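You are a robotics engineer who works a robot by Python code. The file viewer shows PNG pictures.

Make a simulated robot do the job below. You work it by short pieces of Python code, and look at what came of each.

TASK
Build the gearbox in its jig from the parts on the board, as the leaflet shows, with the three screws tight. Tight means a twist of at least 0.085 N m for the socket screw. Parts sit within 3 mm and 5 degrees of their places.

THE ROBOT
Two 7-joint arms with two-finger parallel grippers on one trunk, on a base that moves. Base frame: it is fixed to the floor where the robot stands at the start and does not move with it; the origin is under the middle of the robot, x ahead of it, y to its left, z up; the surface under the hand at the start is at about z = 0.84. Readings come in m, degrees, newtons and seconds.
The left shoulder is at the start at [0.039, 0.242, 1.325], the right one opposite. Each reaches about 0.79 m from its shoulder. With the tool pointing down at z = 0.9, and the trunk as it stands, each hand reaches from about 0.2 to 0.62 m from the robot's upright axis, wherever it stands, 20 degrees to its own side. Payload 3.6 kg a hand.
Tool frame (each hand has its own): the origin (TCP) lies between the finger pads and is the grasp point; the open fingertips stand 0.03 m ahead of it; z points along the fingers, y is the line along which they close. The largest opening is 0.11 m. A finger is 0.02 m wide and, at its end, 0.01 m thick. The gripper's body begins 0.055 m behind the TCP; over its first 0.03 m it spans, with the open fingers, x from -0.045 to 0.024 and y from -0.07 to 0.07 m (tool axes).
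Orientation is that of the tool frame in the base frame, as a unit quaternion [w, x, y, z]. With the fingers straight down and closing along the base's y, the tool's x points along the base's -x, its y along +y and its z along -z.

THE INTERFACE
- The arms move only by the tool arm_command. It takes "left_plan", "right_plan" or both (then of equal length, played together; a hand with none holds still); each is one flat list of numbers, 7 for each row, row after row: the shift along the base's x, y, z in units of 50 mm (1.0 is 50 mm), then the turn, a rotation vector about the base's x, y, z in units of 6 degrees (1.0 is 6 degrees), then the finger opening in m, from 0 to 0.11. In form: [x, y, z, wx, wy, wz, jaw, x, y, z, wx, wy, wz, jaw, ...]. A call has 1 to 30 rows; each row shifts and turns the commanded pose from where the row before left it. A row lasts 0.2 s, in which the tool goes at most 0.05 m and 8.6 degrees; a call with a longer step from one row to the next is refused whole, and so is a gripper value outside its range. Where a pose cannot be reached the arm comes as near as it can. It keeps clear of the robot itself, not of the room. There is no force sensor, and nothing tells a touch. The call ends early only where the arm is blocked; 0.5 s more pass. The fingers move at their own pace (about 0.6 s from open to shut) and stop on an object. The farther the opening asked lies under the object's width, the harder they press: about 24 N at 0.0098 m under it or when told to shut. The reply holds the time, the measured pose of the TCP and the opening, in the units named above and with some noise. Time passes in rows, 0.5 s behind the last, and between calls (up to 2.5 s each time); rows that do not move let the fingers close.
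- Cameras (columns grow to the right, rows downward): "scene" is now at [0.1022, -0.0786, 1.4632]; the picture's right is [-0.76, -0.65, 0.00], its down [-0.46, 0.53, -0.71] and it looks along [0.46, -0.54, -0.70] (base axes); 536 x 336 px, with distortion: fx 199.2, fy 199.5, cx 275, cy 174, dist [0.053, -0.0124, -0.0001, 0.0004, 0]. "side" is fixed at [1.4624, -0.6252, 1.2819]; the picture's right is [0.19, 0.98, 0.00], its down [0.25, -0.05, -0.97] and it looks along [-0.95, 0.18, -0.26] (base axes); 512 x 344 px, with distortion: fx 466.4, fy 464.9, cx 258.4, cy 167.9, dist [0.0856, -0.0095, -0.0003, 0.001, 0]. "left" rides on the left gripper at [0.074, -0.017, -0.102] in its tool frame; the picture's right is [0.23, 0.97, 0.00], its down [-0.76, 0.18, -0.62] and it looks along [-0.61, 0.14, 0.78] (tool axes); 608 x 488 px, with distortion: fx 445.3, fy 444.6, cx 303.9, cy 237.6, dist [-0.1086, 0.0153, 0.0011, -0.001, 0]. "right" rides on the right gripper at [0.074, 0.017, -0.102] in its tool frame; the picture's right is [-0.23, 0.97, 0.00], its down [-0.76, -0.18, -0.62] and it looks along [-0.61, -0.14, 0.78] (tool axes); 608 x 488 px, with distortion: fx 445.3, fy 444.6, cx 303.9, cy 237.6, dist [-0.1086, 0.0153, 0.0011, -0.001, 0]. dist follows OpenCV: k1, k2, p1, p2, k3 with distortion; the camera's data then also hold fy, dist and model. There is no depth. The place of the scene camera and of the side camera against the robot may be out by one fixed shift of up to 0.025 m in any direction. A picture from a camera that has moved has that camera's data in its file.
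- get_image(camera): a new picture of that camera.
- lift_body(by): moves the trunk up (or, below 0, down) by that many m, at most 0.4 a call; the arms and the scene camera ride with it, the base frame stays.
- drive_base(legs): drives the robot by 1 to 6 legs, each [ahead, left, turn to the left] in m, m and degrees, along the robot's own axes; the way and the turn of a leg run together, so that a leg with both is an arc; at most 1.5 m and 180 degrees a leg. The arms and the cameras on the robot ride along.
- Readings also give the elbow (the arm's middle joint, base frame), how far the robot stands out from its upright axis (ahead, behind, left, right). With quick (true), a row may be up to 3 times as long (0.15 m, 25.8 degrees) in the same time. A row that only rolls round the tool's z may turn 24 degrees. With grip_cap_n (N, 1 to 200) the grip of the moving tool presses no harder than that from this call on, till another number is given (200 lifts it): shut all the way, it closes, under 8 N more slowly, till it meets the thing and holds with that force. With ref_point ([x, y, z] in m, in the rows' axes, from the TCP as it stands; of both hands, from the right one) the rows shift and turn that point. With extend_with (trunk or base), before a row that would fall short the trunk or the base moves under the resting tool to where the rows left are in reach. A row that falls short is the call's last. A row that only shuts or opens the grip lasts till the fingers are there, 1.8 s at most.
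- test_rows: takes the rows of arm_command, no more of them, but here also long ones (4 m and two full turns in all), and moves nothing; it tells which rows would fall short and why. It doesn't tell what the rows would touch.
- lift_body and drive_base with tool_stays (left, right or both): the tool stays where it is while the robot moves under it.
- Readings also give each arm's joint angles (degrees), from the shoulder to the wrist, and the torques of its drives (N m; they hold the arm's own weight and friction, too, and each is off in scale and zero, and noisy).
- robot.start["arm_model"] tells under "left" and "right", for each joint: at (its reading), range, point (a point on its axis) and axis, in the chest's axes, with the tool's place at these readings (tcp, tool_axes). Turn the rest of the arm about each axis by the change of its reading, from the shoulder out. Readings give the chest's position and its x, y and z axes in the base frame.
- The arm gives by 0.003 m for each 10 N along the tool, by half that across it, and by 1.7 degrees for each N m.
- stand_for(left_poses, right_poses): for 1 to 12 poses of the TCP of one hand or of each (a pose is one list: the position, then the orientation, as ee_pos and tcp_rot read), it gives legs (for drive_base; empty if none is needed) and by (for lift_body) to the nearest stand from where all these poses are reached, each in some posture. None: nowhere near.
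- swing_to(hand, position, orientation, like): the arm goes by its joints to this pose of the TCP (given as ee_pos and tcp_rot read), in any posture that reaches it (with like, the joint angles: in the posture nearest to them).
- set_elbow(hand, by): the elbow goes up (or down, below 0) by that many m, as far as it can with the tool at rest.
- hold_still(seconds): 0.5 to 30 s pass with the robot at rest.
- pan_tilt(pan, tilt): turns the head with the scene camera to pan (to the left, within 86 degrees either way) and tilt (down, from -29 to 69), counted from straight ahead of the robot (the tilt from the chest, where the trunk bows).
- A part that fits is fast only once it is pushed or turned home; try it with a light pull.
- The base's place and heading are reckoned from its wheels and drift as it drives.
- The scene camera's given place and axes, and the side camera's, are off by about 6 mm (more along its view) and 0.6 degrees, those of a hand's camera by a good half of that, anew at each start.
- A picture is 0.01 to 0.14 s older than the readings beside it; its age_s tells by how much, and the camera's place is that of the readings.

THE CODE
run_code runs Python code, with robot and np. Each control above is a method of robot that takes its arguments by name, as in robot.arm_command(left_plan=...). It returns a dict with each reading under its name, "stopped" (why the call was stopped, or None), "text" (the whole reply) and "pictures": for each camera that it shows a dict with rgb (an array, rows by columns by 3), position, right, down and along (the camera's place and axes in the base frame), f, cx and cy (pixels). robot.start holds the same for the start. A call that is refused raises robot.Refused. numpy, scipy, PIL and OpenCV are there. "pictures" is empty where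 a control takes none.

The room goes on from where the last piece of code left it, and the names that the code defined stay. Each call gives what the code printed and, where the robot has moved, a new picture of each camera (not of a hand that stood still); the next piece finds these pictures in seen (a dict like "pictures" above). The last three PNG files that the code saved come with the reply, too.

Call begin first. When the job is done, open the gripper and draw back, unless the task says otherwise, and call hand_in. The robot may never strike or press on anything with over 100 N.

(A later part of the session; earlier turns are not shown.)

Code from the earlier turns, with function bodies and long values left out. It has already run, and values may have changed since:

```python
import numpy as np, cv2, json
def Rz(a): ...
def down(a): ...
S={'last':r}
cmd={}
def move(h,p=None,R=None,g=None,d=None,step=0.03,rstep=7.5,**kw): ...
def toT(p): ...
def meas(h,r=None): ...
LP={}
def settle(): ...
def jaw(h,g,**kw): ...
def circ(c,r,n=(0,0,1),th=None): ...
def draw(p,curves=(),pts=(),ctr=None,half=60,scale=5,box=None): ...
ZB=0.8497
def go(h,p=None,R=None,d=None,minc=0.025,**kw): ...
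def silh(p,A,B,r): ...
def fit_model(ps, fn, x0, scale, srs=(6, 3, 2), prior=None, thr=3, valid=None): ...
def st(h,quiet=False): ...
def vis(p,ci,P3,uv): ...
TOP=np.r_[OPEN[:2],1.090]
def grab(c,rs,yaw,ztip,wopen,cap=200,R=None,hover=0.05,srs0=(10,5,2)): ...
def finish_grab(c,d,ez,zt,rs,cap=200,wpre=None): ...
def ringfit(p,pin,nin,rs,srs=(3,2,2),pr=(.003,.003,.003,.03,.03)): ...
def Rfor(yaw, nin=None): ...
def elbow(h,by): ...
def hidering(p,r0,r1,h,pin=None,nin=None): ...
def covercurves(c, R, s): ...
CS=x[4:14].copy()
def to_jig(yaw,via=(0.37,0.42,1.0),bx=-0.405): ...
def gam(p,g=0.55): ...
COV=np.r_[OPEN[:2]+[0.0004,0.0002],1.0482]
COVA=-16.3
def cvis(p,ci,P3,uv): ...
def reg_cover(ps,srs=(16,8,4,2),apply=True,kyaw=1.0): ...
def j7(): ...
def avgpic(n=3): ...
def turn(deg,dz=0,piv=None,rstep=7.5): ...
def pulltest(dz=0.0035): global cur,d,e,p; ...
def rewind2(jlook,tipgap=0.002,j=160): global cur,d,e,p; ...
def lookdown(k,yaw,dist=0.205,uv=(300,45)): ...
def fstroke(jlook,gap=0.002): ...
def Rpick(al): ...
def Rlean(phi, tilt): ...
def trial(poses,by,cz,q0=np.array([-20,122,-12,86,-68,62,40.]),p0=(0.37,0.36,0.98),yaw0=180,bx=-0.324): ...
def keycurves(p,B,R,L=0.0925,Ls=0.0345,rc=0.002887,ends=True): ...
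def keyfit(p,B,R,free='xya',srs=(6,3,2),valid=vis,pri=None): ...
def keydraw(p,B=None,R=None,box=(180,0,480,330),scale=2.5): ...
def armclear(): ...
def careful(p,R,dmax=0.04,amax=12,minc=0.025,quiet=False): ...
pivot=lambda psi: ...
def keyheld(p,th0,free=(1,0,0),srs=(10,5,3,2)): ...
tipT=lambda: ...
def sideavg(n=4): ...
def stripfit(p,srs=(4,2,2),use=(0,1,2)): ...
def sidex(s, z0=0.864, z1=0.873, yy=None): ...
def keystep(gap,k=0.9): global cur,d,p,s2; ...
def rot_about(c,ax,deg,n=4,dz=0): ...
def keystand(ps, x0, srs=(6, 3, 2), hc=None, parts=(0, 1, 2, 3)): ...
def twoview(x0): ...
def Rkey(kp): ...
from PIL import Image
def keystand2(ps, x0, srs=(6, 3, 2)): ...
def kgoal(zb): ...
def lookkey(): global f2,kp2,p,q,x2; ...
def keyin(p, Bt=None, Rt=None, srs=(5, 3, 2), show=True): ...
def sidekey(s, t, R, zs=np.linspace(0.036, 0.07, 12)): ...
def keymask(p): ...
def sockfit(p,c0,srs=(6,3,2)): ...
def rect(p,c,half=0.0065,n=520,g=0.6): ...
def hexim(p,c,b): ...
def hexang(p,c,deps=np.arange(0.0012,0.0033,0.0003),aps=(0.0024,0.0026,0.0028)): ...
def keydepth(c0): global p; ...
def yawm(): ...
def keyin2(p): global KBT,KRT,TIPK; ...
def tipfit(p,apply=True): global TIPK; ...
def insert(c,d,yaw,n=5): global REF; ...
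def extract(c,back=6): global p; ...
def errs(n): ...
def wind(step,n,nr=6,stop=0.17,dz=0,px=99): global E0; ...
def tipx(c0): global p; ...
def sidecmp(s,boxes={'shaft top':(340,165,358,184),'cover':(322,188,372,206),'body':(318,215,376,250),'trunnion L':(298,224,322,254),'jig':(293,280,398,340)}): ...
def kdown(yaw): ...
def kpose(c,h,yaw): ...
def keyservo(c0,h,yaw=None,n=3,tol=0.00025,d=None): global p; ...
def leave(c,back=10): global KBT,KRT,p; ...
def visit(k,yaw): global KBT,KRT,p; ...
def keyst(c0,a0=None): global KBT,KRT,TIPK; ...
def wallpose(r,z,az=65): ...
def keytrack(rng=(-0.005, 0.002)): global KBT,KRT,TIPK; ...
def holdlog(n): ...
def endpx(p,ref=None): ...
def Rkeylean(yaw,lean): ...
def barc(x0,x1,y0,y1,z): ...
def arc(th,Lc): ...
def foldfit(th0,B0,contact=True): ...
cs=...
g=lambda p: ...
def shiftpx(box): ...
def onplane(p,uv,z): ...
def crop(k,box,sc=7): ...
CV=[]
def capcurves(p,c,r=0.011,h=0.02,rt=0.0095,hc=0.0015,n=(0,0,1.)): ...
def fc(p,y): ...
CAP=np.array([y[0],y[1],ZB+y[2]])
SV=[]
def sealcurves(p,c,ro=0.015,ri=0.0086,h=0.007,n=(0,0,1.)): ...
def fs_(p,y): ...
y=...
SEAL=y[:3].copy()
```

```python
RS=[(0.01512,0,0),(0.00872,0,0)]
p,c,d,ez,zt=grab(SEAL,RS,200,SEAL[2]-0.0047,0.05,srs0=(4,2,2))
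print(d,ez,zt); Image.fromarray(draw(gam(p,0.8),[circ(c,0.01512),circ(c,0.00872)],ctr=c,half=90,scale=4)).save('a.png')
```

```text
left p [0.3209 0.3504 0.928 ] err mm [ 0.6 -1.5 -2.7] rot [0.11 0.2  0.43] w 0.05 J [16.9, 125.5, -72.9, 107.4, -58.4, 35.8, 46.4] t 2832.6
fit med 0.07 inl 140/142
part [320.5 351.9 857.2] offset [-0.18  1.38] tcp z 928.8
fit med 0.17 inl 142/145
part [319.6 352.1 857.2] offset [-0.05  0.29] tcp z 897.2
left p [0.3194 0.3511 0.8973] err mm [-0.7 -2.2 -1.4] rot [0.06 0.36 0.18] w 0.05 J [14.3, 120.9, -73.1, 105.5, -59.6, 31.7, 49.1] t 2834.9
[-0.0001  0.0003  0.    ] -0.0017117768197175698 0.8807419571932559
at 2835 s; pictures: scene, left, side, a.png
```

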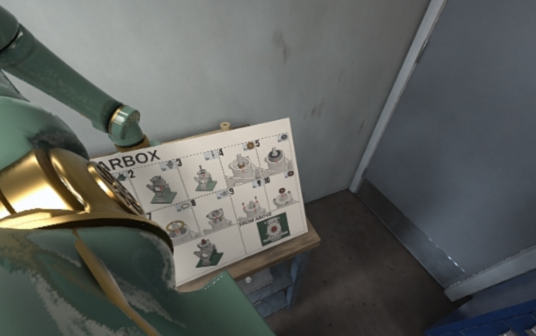

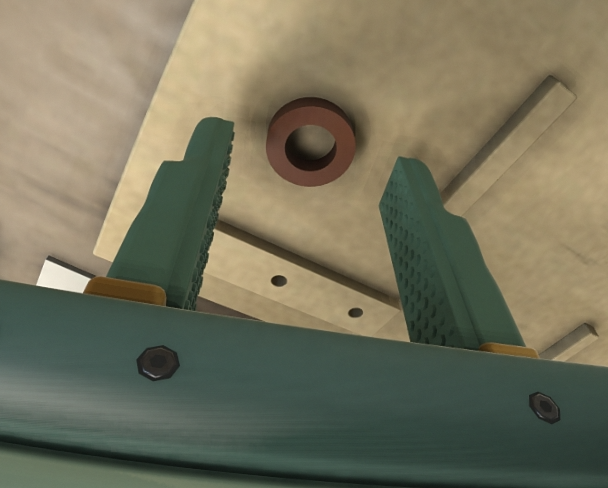

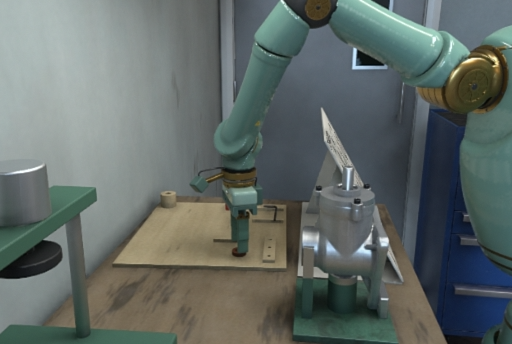

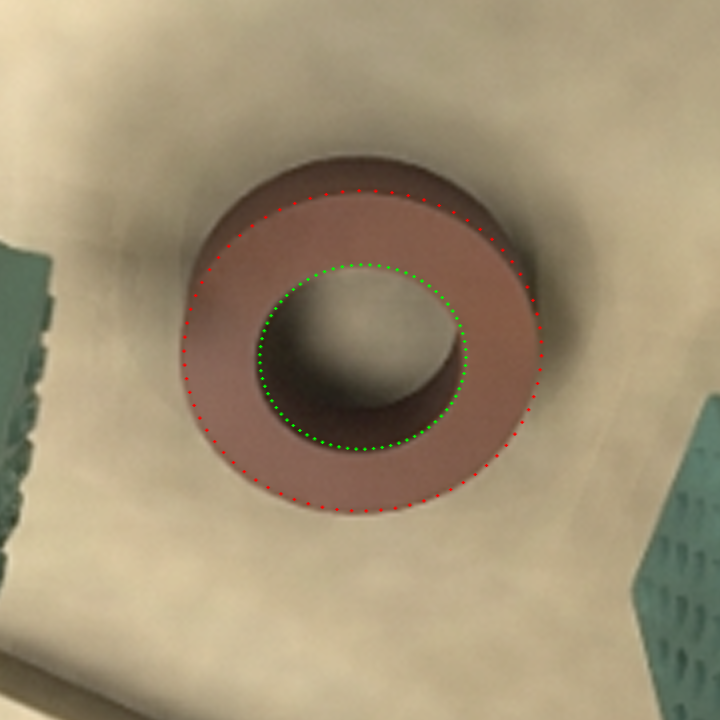

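```python
p,PIN=finish_grab(c,d,ez,zt+0.001,RS,cap=200,wpre=0.036); print(PIN)
go('left',d=[0,0,0.03],step=0.008); settle(); st('left'); p=avgpic(2); PIN,NIN,im=ringfit(p,PIN,np.array([0,0,-1.]),RS,pr=(.003,.003,.0008,.03,.03)); Image.fromarray(im).save('a.png')
```

```text
left p [0.3183 0.3537 0.8831] err mm [-1.8  0.1 -0.4] rot [0.06 0.36 0.18] w 0.05 J [13.2, 118.7, -73.3, 104.5, -60.1, 29.8, 50.3] t 2836.4
fit med 0.25 inl 117/118
part [318.7 353.3 857.2] offset [-1.01 -0.48] tcp z 882.0
left p [0.3192 0.3533 0.882 ] err mm [-0.9 -0.3 -1.5] rot [0.12 0.46 0.18] w 0.0288 J [13.3, 118.6, -73.3, 104.3, -60.0, 30.0, 50.0] t 2838.2
[-0.001   0.0002  0.0248]
left p [0.3198 0.3519 0.9117] err mm [-0.4 -1.7 -1.8] rot [0.12 0.46 0.18] w 0.0288 J [15.3, 123.1, -73.2, 106.4, -58.4, 33.3, 47.3] t 2839.9
fit med 0.14 inl 93/98
in hand [-0.3   0.04 23.69] n [-0.002  0.01  -1.   ] change 0.61 deg
at 2840 s; pictures: scene, left, side, a.png
```

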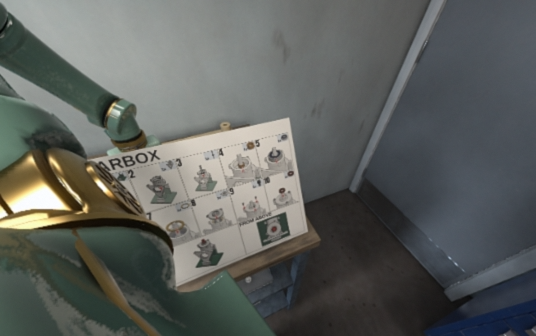

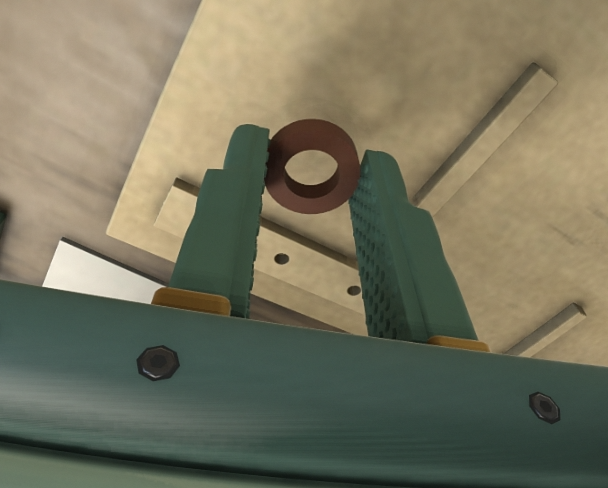

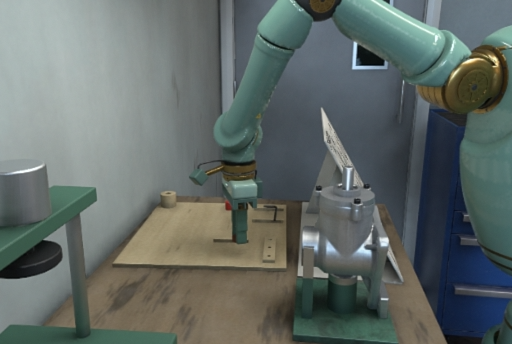

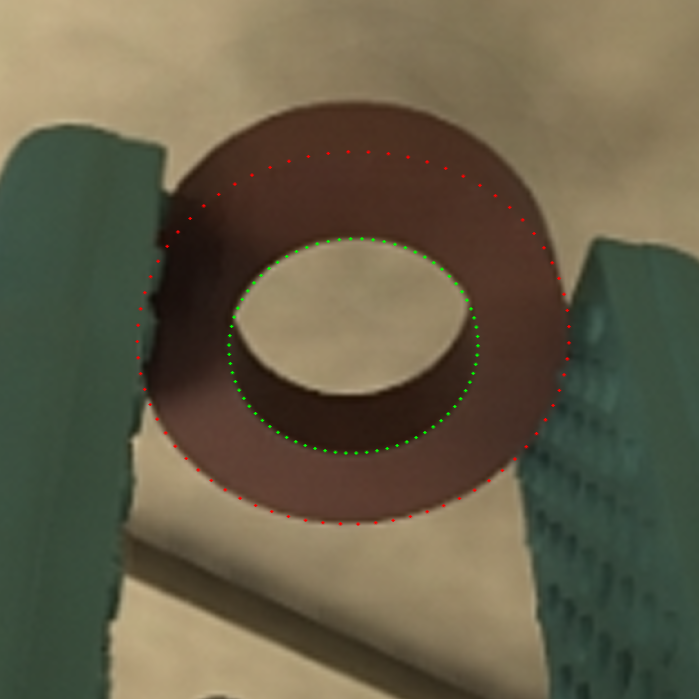

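```python
to_jig(200,via=(0.37,0.35,0.99))
go('left',[0.21,0.52,1.19],down(235)); settle(); st('left'); p=avgpic(2); hidering(p,0.0152,0.0087,0.008)
im=reg_cover([p],kyaw=0.7); print(armclear(),toT(S['last']['left_elbow'])); Image.fromarray(im).save('a.png')
```

```text
chest [-0.3204  0.2897  1.4426] None []
base (array([-0.4039,  0.5185]), np.float64(-69.49)) None [0.387, 0.315, 0.768, 0.608] []
left p [0.2866 0.5717 1.2299] err mm [0. 0. 0.] rot [0. 0. 0.] w 0.0288 J [1.0, 126.2, -58.1, 92.3, -51.2, 52.8, 34.2] t 2847.2
left p [0.2098 0.5208 1.1893] err mm [-0.2  0.8 -0.7] rot [0.02 0.11 0.2 ] w 0.0288 J [-15.2, 133.3, -50.0, 110.8, -40.9, 29.8, 84.8] t 2849.3
fit med 0.10 inl 135/148
cover shift [-0.89 -0.2   0.39] yaw 0.78
frame -102.661773817773 [ 0.383  -0.1235  0.    ] base (array([-0.4031,  0.5237]), np.float64(-70.04))
0.09292952050009182 [0.081  0.5989 1.6284]
at 2849 s; pictures: scene, right, left, side, a.png
```

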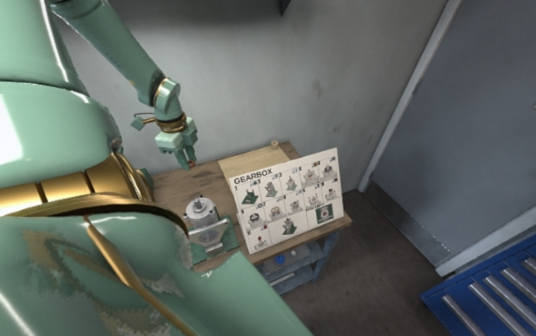

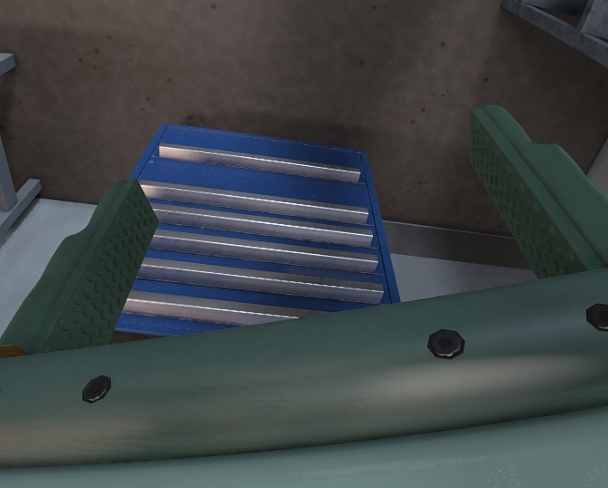

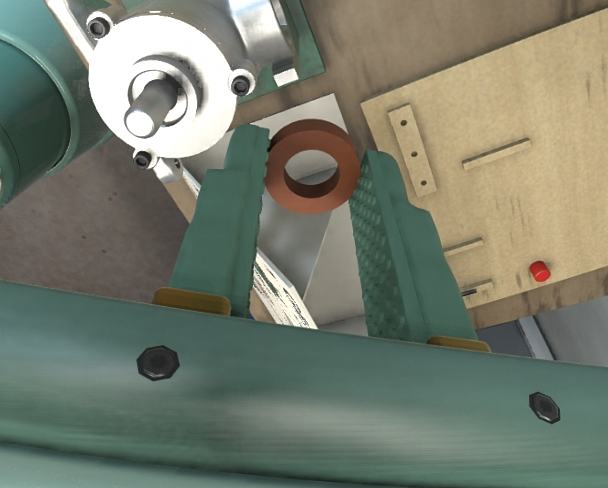

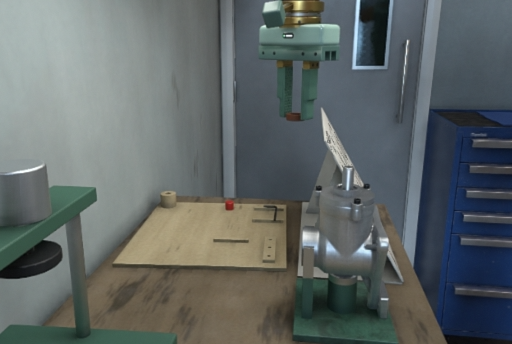

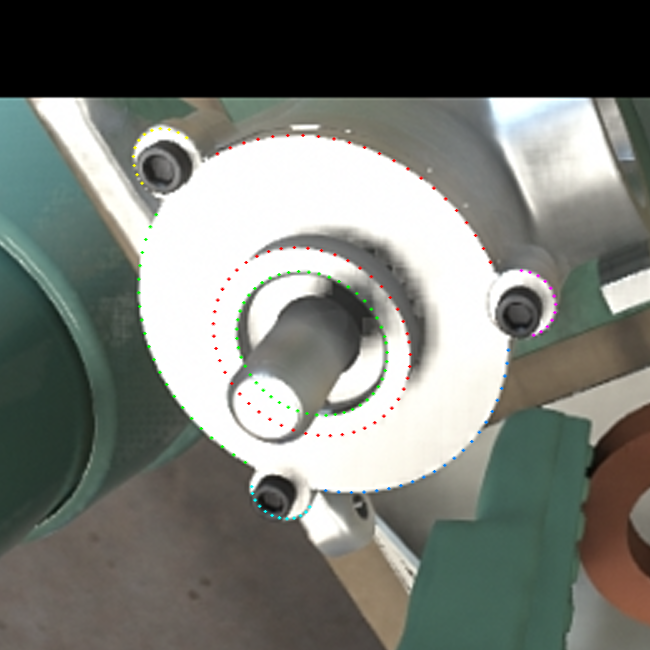

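```python
p=avgpic(3); PIN,NIN,im0=ringfit(p,PIN,NIN,RS,pr=(.003,.003,.0008,.03,.03))
elbow('left',-0.05); Rs=Rfor(185)
def sealpose(zb): return np.array([TOP[0],TOP[1],zb+0.0079])-Rs@PIN
careful(sealpose(1.135),Rs,dmax=0.04,amax=30); go('left',sealpose(1.105),Rs,step=0.01); settle(); st('left'); print(armclear())
def shaftfit(p,ring=True):
    if ring: hidering(p,0.0152,0.0087,0.008)
    def f(p,x):
        t=TOP+[x[0],x[1],x[2]]; u=np.array([0,0,1.]); return [(L_,0) for L_ in silh(p,t-u*0.004,t-u*0.032,0.0085)]+covercurves(COV+[x[0]+x[3],x[1]+x[4],x[2]],Rz(COVA),CS)[:8]
    val=lambda p,ci,P3,uv:vis(p,ci,P3,uv) if ci<2 else cvis(p,ci-2,P3,uv)
    x=fit_model([p],f,np.zeros(5),[.001]*5,srs=(6,3,2),prior=[.004,.004,.0007,.0002,.0002],valid=val); t,R=p['tool']; d=TOP+x[:3]-(t+R@PIN)
    print('shaft',np.round(x*1000,2),'top - part top',np.round(d*1000,2)); return d,[a for a,_ in f(p,x)]+[circ(TOP+x[:3],0.0065)]
p=avgpic(2); d,cs=shaftfit(p); Image.fromarray(draw(gam(p,0.8),cs,box=(170,0,460,240),scale=4)).save('a.png')
```

```text
fit med 0.10 inl 116/118
in hand [-0.26  0.03 23.63] n [-0.005  0.012 -1.   ] change 0.18 deg
None [0.091  0.6926 1.5798] []
left p [0.2106 0.5202 1.189 ] err mm [-0.1  0.8 -1. ] rot [0.02 0.11 0.2 ] w 0.0288 J [13.7, 120.0, -56.9, 110.8, -82.6, 51.3, 104.3] t 2850.7
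   [ 14 121 -60 117 -85  46  94] elbow [0.09 0.69 1.59] clear 0.070
   [ 14 123 -61 123 -90  42  86] elbow [0.08 0.7  1.59] clear 0.051
   [ 13 124 -63 128 -95  38  78] elbow [0.08 0.7  1.59] clear 0.039
NOT GOING [0.1298 0.535  1.1365] (True, 0.01, array([  10.,  119.,  -63.,  126., -102.,   37.,   84.]), 17) every row is in reach
Traceback (most recent call last):
  File "code309", line 4, in <module>
    careful(sealpose(1.135),Rs,dmax=0.04,amax=30); go('left',sealpose(1.105),Rs,step=0.01); settle(); st('left'); print(armclear())
                                                   ~~^^^^^^^^^^^^^^^^^^^^^^^^^^^^^^^^^^^^^
  File "code43", line 8, in go
    print('NOT GOING',p,o,t); raise RuntimeError('plan')
                              ^^^^^^^^^^^^^^^^^^^^^^^^^^
RuntimeError: plan
at 2854 s; pictures: scene, left, side
```

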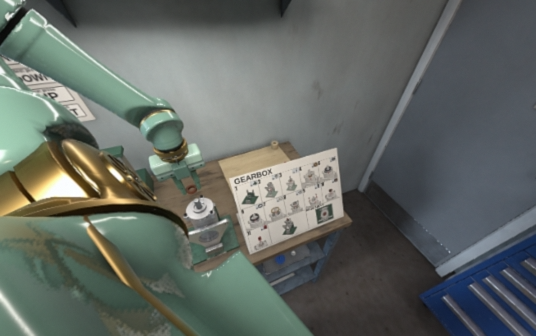

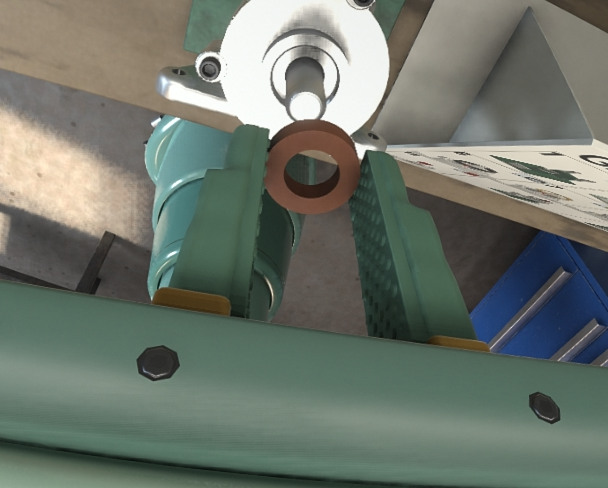

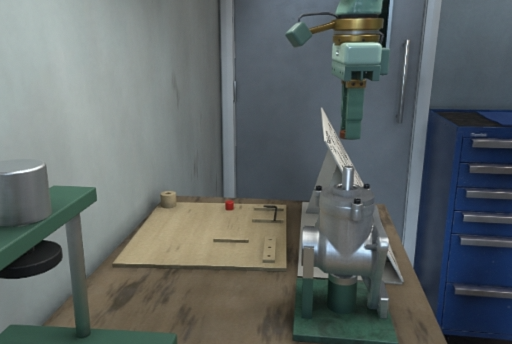

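```python
def shaftfit(p,ring=True):
    if ring: hidering(p,0.0152,0.0087,0.008)
    def f(p,x):
        t=TOP+[x[0],x[1],x[2]]; u=np.array([0,0,1.]); return [(L_,0) for L_ in silh(p,t-u*0.004,t-u*0.032,0.0085)]+covercurves(COV+[x[0]+x[3],x[1]+x[4],x[2]],Rz(COVA),CS)[:8]
    val=lambda p,ci,P3,uv:vis(p,ci,P3,uv) if ci<2 else cvis(p,ci-2,P3,uv)
    x=fit_model([p],f,np.zeros(5),[.001]*5,srs=(6,3,2),prior=[.004,.004,.0007,.0002,.0002],valid=val); t,R=p['tool']; d=TOP+x[:3]-(t+R@PIN)
    print('shaft',np.round(x*1000,2),'top - part top',np.round(d*1000,2)); return d,[a for a,_ in f(p,x)]+[circ(TOP+x[:3],0.0065)]
settle(); p=avgpic(2); d,cs=shaftfit(p); ims=[draw(gam(p,0.8),cs,box=(190,0,430,240),scale=3)]
for h in(0.012,0.004):
    move('left',d=d+[0,0,0.0079+h],step=0.008); settle(); p=avgpic(2); d,cs=shaftfit(p)
ims.append(draw(gam(p,0.8),cs,box=(190,0,430,240),scale=3)); st('left'); s=sideavg(3); ims.append(draw(s,[],ctr=TOP,half=30,scale=12)[:,100:620]); Image.fromarray(np.hstack(ims)).save('a.png')
```

```text
fit med 0.17 inl 106/119
shaft [-0.14  0.76  0.39  0.21 -0.18] top - part top [ -0.63   0.4  -52.12]
fit med 0.12 inl 97/110
shaft [ 0.39  0.16 -0.44  0.17 -0.19] top - part top [  1.13  -0.14 -20.7 ]
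fit med 0.19 inl 80/96
shaft [-0.48  0.82 -0.62 -0.   -0.21] top - part top [  0.49   0.29 -11.64]
left p [0.129  0.5354 1.1247] err mm [-1.3  0.1 -0.8] rot [-0.21  0.06  0.12] w 0.0288 J [9.6, 116.7, -64.1, 125.1, -104.5, 35.8, 85.7] t 2857.2
at 2857 s; pictures: scene, left, side, a.png
```

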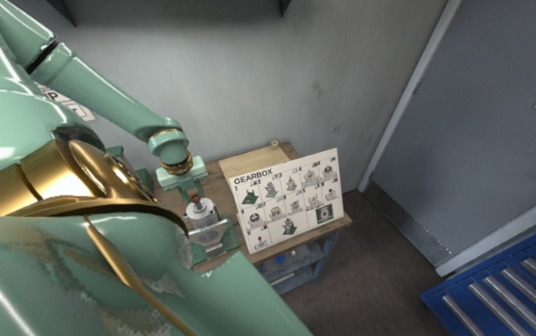

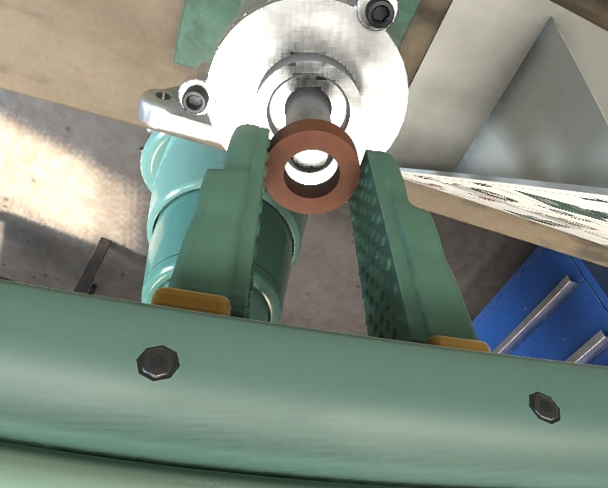

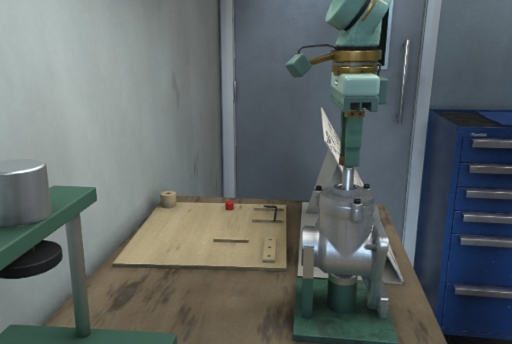

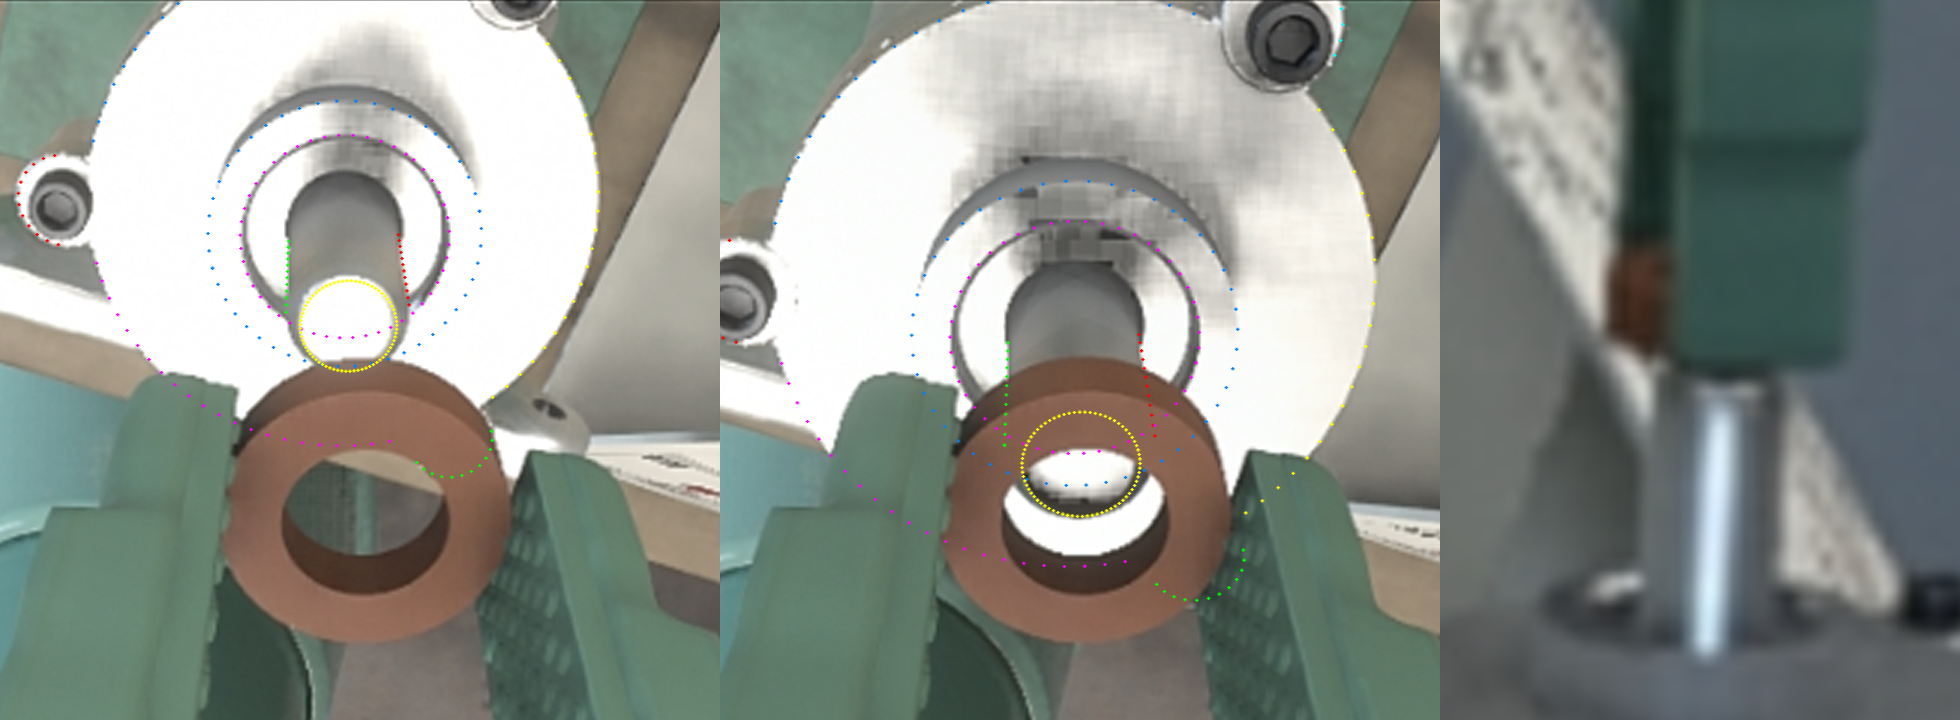

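```python
import io,contextlib
def sealstep(dz,corr=True):
    global p,d
    move('left',d=(np.r_[d[:2]*0.8,0] if corr else 0)+np.array([0,0,-dz]),step=0.002); settle(); p=avgpic(2)
    with contextlib.redirect_stdout(io.StringIO()): d,cs=shaftfit(p); pin,nin,_=ringfit(p,PIN,NIN,RS,pr=(.003,.003,.0008,.03,.03))
    er=meas('left')[0]-cmd['left'][0]; print('top - seal top',np.round(d*1000,1),'err',np.round(er*1000,1),'in hand',np.round((pin-PIN)*1000,1),'tilt %.1f'%np.degrees(np.arccos(min(1,nin@NIN))),S['last']['left_grip_width'])
    return er[2]>0.0025 or np.degrees(np.arccos(min(1,nin@NIN)))>4,draw(gam(p,0.8),cs[:2],box=(240,70,380,240),scale=2.4)
ims=[]
for dz in(0.002,0.002,0.002,0.002,0.003,0.004):
    bad,im=sealstep(dz); ims.append(im)
    if bad: break
Image.fromarray(np.hstack(ims)[:,:2000]).save('a.png')
```

```text
top - seal top [-0.1 -0.5 -9.9] err [-1.  -0.3 -1.2] in hand [ 0.  -0.  -0.1] tilt 0.1 0.0288
top - seal top [ 0.5 -0.6 -8.3] err [-0.9  0.9  0.3] in hand [ 0.  -0.  -0.1] tilt 0.1 0.0288
top - seal top [-0.8  0.3 -6.2] err [-0.3 -0.3  0.9] in hand [-0.  -0.  -0.1] tilt 0.2 0.0288
top - seal top [-0.1  0.3 -4.8] err [ 0.2 -0.   1.6] in hand [-0.  0. -0.] tilt 0.1 0.0288
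top - seal top [-0.2 -0.3 -1.7] err [ 0.3 -1.2  1. ] in hand [ 0.1 -0.  -0.2] tilt 0.4 0.0288
top - seal top [-0.   0.1  2.2] err [-0.   0.7  1.8] in hand [ 0.2 -0.1 -0.4] tilt 0.3 0.0288
at 2864 s; pictures: scene, left, side, a.png
```

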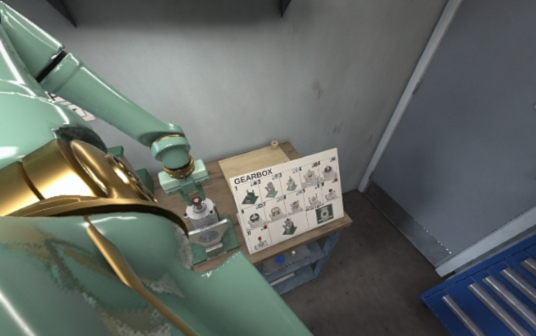

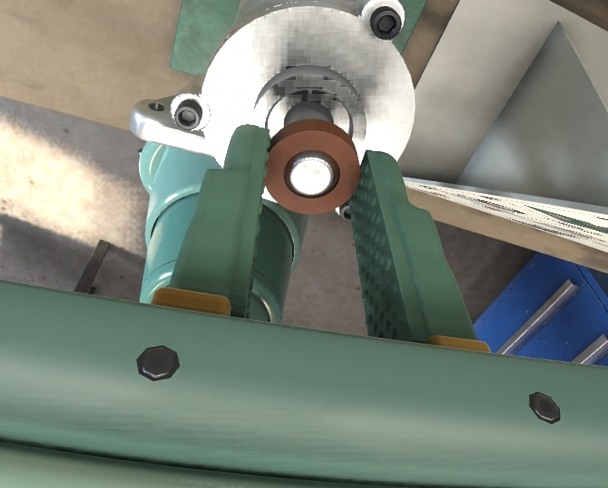

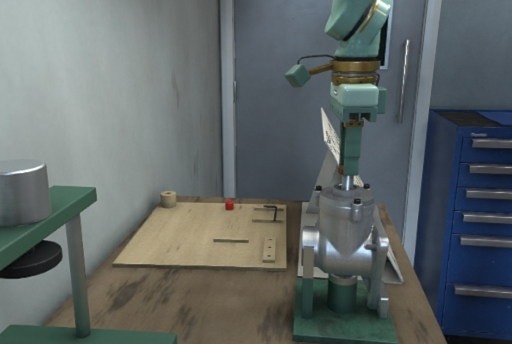

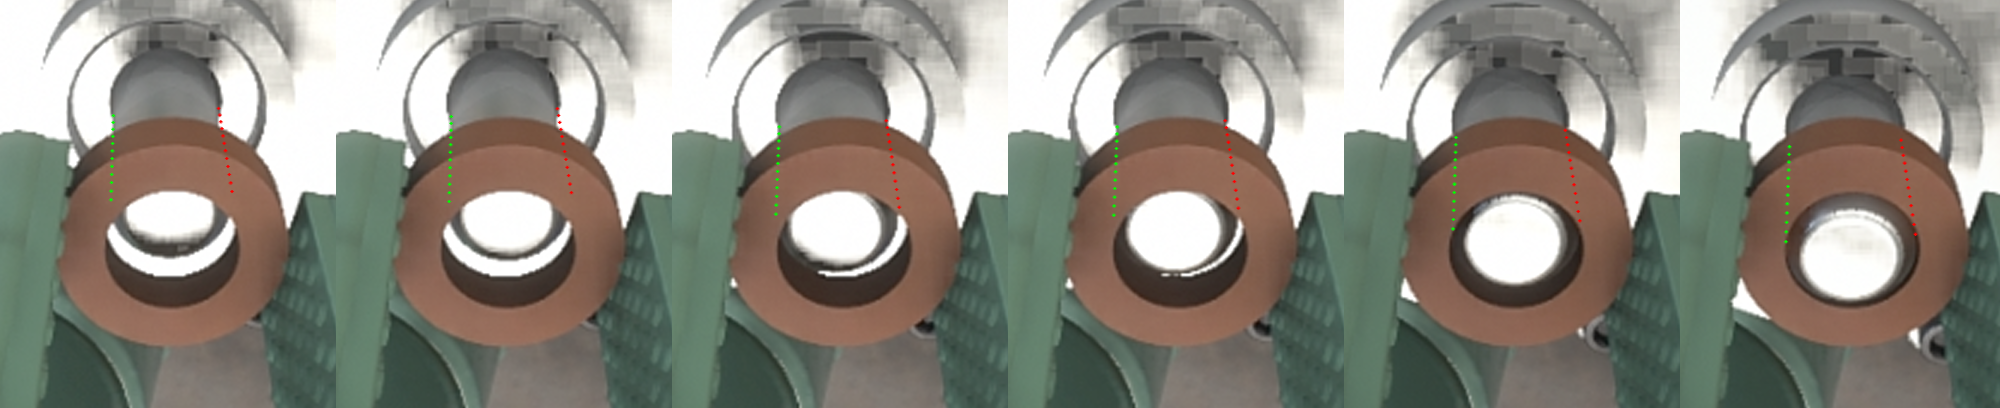

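```python
def sealstep2(dz):
    global p
    er=meas('left')[0]-cmd['left'][0]; move('left',d=np.array([0,0,-dz]),step=0.002); T,er=errs(2); p=avgpic(1)
    with contextlib.redirect_stdout(io.StringIO()): pin,nin,_=ringfit(p,PIN,NIN,RS[:1],pr=(.003,.003,.0008,.03,.03))
    z=meas('left')[0][2]; print('tcp z %.1f'%(z*1000),'err',np.round(er*1000,1),'in hand',np.round((pin-PIN)*1000,1),S['last']['left_grip_width'])
    return er[2]>0.0035,z,draw(gam(p,0.8),[],box=(240,70,380,240),scale=2.4)
ims=[]; z=meas('left')[0][2]
for i in range(7):
    bad,z,im=sealstep2(min(0.004,z-1.0890)); ims.append(im)
    if bad or z<1.0897: break
s=sideavg(3); sidecmp(s,{'flange':(378,226,394,290),'body':(318,215,376,250)})
Image.fromarray(np.hstack(ims[-4:]+[draw(s,[],ctr=TOP-[0,0,0.025],half=25.5,scale=8)[:408]])).save('a.png')
```

```text
tcp z 1105.8 err [-0.3 -1.  -0.8] in hand [-0.  0. -0.] 0.0288
tcp z 1104.1 err [0.8 0.7 1.5] in hand [ 0.1 -0.  -0.1] 0.0288
tcp z 1098.8 err [-0.1  0.5  0.3] in hand [ 0.1  0.3 -0.8] 0.0288
tcp z 1094.5 err [-0.1 -0.3 -0. ] in hand [-0.1  0.1  0. ] 0.0288
tcp z 1091.3 err [-1.1 -0.5  0.8] in hand [ 0.2 -0.1 -0.1] 0.0288
tcp z 1087.8 err [-1.3 -1.3 -0.4] in hand [-0.1  0.2 -0.3] 0.0288
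px shift {'flange': [-0.0, 0.09], 'body': [-0.01, 0.04]}
at 2875 s; pictures: scene, left, side, a.png
```

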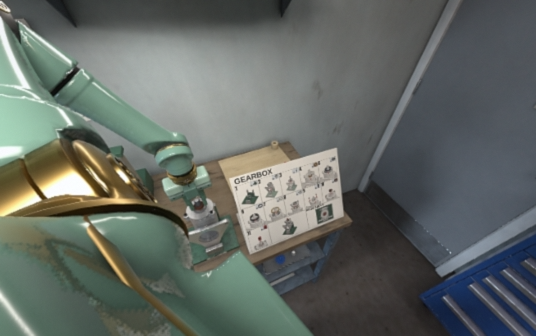

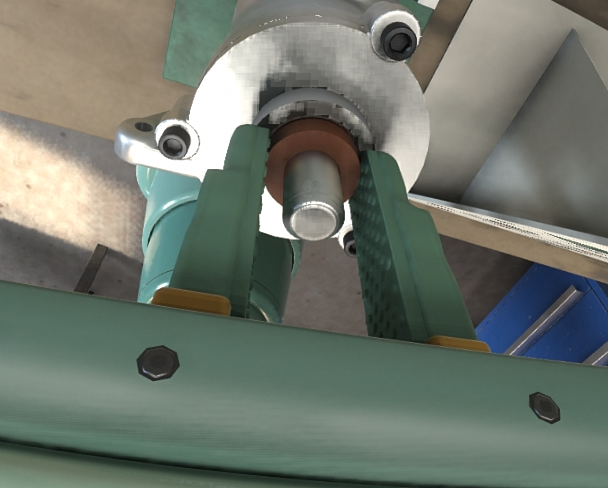

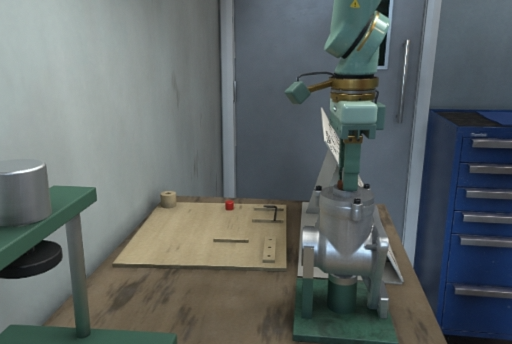

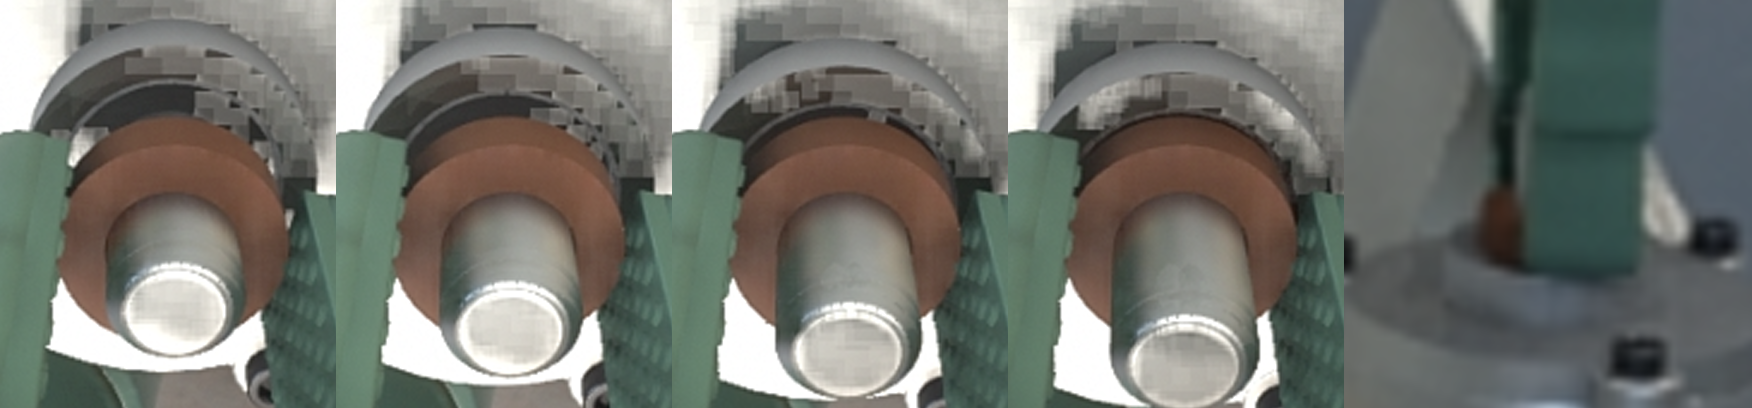

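```python
for i in range(3):
    move('left',d=[0,0,-0.001],step=0.001); T,er=errs(2); print(np.round(meas('left')[0]*1000,1),np.round(er*1000,1))
    if er[2]>0.0015: break
move('left',d=[0,0,max(0,er[2])+0.0003]); settle(); jaw('left',0.036); settle(); move('left',d=[0,0,0.012],step=0.004); jaw('left',0.06); move('left',d=[0,0,0.04],step=0.01); settle(); st('left')
def sealfit(ps,z0=1.061):
    n=len(ps)
    def f(p,x):
        k=[i for i,v in enumerate(ps) if v is p][0]; o=x[5+3*k:8+3*k]; nn=np.array([x[3],x[4],1.]); nn/=np.linalg.norm(nn); c=np.array([COV[0]+x[0],COV[1]+x[1],z0+x[2]])+o
        return covercurves(COV+o,Rz(COVA),CS)[:7]+[(circ(c,0.01512,nn),0),(circ(c,0.0087,nn),0)]
    def val(p,ci,P3,uv):
        C=p['position']; ts=np.linspace(0.005,0.5,80)[:,None,None]; L=P3[None]+(C-P3)[None]*ts; r_=np.linalg.norm(L[...,:2]-COV[:2],axis=2)
        if ci<7: return cvis(p,ci,P3,uv)&~((r_<0.016)&(L[...,2]<1.064)).any(0)
        return vis(p,ci,P3,uv)&~((r_<(0.0092 if ci==7 else 0.008))&(L[...,2]<1.091)).any(0)
    x=fit_model(ps,f,np.zeros(5+3*n),[.001]*3+[.01]*2+[.001]*3*n,srs=(6,3,2),prior=[.0002,.0002,.005,.05,.05]+[.003,.003,.001]*n,valid=val)
    print('seal top over the flange %.2f, over the boss %.2f'%((z0+x[2]-COV[2])*1000,(z0+x[2]-COV[2]-CS[2])*1000),'off',np.round(x[:2]*1000,2),'tilt',np.round(np.degrees(x[3:5]),1))
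    return np.hstack([draw(gam(p,0.9),[a for a,_ in f(p,x)][6:],ctr=COV+[0,0,0.012],half=70,scale=4.5) for p in ps])
pa=avgpic(2); im=sealfit([pa]); s=sideavg(4); Image.fromarray(np.hstack([im,draw(s,[],ctr=TOP-[0,0,0.025],half=31.5,scale=10)[:im.shape[0]]])).save('a.png')
```

```text
[ 130.6  534.7 1088.2] [ 0.4 -0.3  1. ]
[ 130.6  534.7 1088.2] [ 0.4 -0.3  2. ]
left p [0.1294 0.535  1.1401] err mm [-0.8  0.  -0.4] rot [-0.05  0.08  0.12] w 0.0597 J [10.8, 119.4, -63.9, 126.4, -101.1, 36.5, 82.9] t 2883.2
fit med 0.12 inl 162/183
seal top over the flange 15.45, over the boss 5.58 off [-0.21 -0.22] tilt [-2.6 -3. ]
at 2883 s; pictures: scene, left, side, a.png
```

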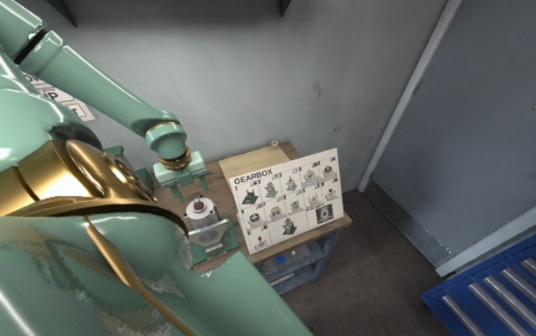

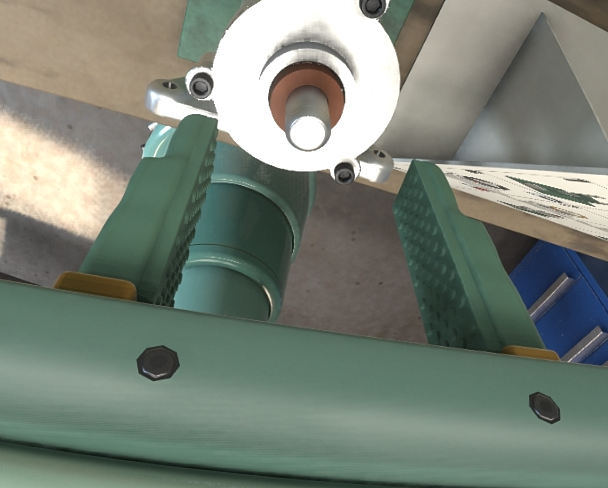

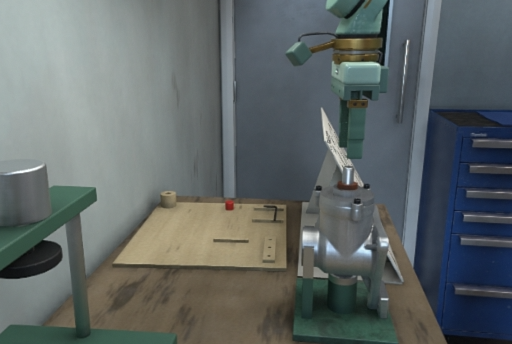

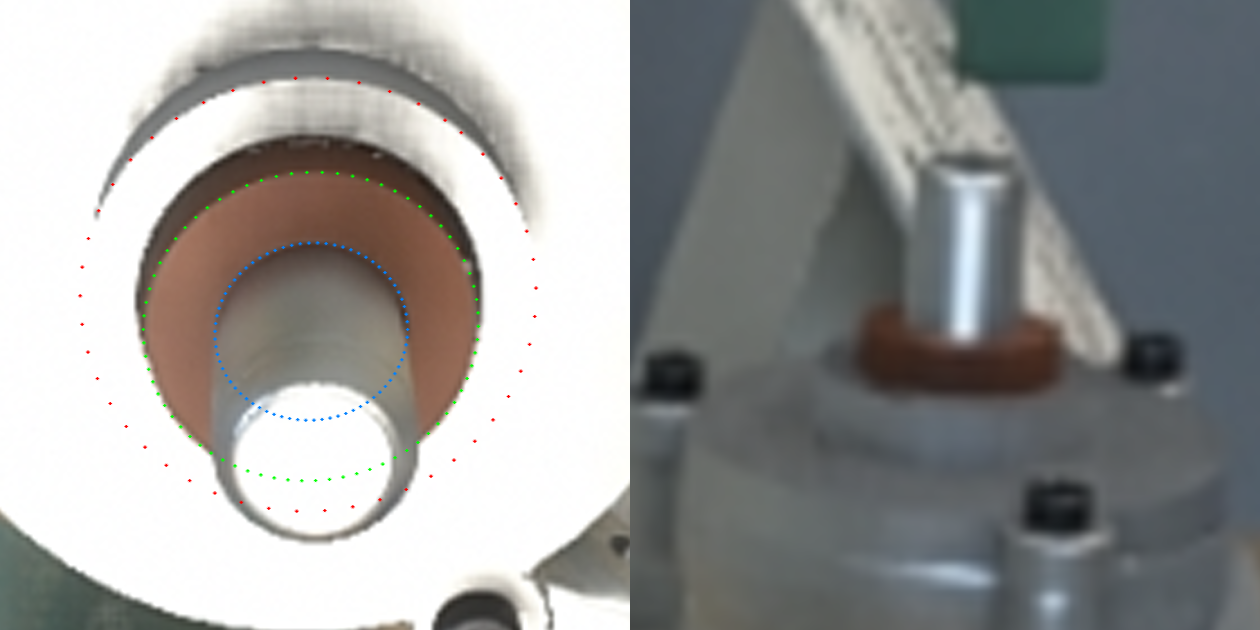

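```python
move('left',[cmd['left'][0][0],cmd['left'][0][1],1.13],down(185),g=0.0225); settle()
def cen(p):
    with contextlib.redirect_stdout(io.StringIO()): 
        x=fit_model([p],lambda p,x:[(L_,0) for L_ in silh(p,TOP+x[:3]-[0,0,0.003],TOP+x[:3]-[0,0,0.02],0.0085)]+covercurves(COV+x[:3],Rz(COVA),CS)[:7],np.zeros(3),[.001]*3,srs=(6,3,2),prior=[.004,.004,.0007],valid=lambda p,ci,P3,uv:vis(p,ci,P3,uv) if ci<2 else cvis(p,ci-2,P3,uv))
    d=TOP+x-p['tool'][0]; print('axis - tcp',np.round(d*1000,2)); return d
for z in(1.122,1.108,1.098):
    d=cen(avgpic(2)); move('left',d=[d[0]*0.9,d[1]*0.9,z-meas('left')[0][2]],step=0.004); settle()
d=cen(avgpic(2)); st('left')
for i in range(9):
    move('left',d=[0,0,-0.0015],step=0.0015,tol=0.015); T,er=errs(2); print('z %.1f'%(meas('left')[0][2]*1000),'err',np.round(er*1000,1))
    if er[2]>0.0045: break
s=sideavg(3); Image.fromarray(draw(s,[],ctr=TOP-[0,0,0.025],half=31.5,scale=10)).save('a.png')
```

```text
axis - tcp [  0.57   0.45 -40.38]
axis - tcp [ -0.75  -0.67 -32.39]
axis - tcp [ -0.56  -0.23 -16.84]
axis - tcp [ 0.38  0.69 -8.7 ]
left p [0.1284 0.5339 1.0991] err mm [-1.1 -0.7  0.8] rot [-0.09  0.07  0.12] w 0.0229 J [8.0, 111.7, -63.9, 122.7, -111.4, 37.0, 90.6] t 2888.9
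z 1098.1 err [-0.4 -0.2  1.3]
z 1096.4 err [ 0.4 -0.3  0.6]
z 1094.3 err [-0.2 -0.4  0.4]
z 1091.2 err [ 0.3  0.3 -1.1]
z 1091.3 err [ 0.2 -1.   0.5]
z 1091.0 err [ 0.1 -1.   1.7]
z 1091.0 err [ 0.1 -1.   3.2]
z 1090.9 err [ 0.1 -1.   4.6]
at 2901 s; pictures: scene, left, side, a.png
```

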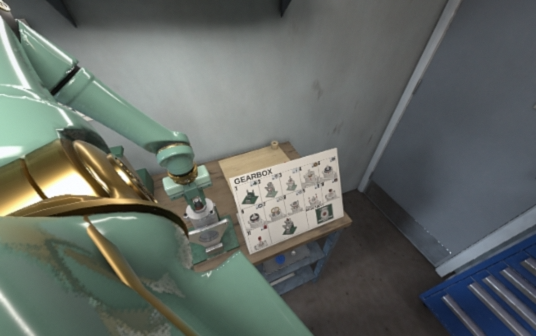

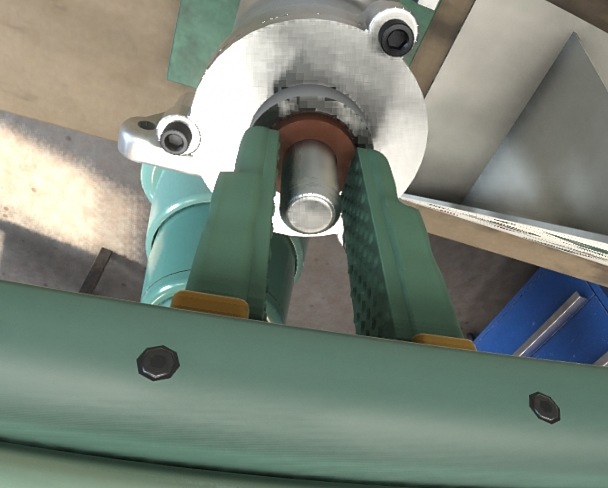

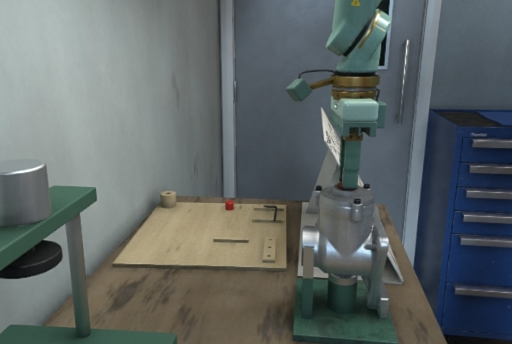

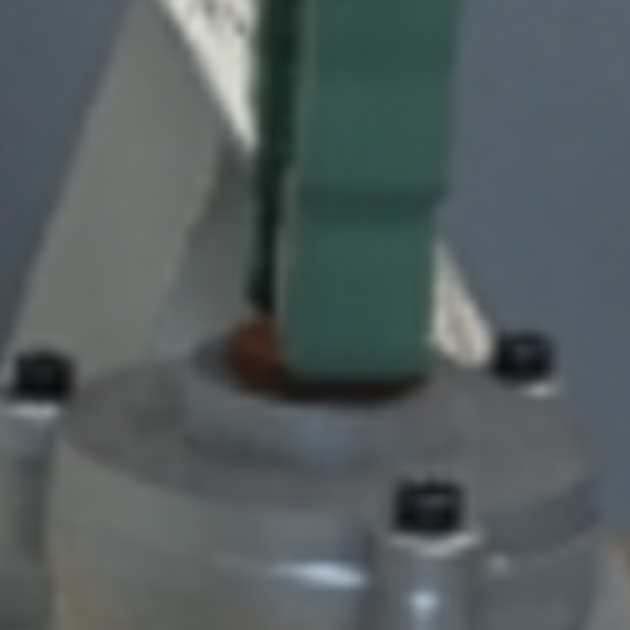

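```python
for i in range(2):
    move('left',d=[0,0,-0.0015],step=0.0015,tol=0.015); T,er=errs(2); print('z %.1f'%(meas('left')[0][2]*1000),'err',np.round(er*1000,1))
move('left',d=[0,0,0.012],step=0.003,tol=0.015); jaw('left',0.05); move('left',d=[0,0,0.045],step=0.01); jaw('left',0.08); settle(); pa=avgpic(2)
go('left',[0.16,0.53,1.15],down(260),minc=0.015); settle(); pb=avgpic(2); st('left')
im=sealfit([pa,pb]); go('left',[0.21,0.52,1.19],down(235)); s=sideavg(5); sidecmp(s)
Image.fromarray(np.hstack([im,draw(s,[],ctr=TOP-[0,0,0.025],half=31.5,scale=10)[:im.shape[0]]])).save('a.png')
```

```text
z 1090.9 err [ 0.  -1.2  6.1]
z 1090.9 err [ 0.  -1.2  7.6]
left p [0.1593 0.5292 1.1501] err mm [-0.7 -0.8  0.1] rot [-0.    0.11 -0.07] w 0.0797 J [17.5, 117.5, -64.6, 120.5, -96.7, 45.1, 146.6] t 2910.6
fit med 0.15 inl 291/341
seal top over the flange 14.04, over the boss 4.17 off [ 0.09 -0.01] tilt [-1.5 -1.5]
px shift {'shaft top': [0.13, 0.15], 'cover': [-0.18, 0.97], 'body': [-0.03, 0.09], 'trunnion L': [0.01, 0.01], 'jig': [-0.0, 0.15]}
at 2912 s; pictures: scene, left, side, a.png
```

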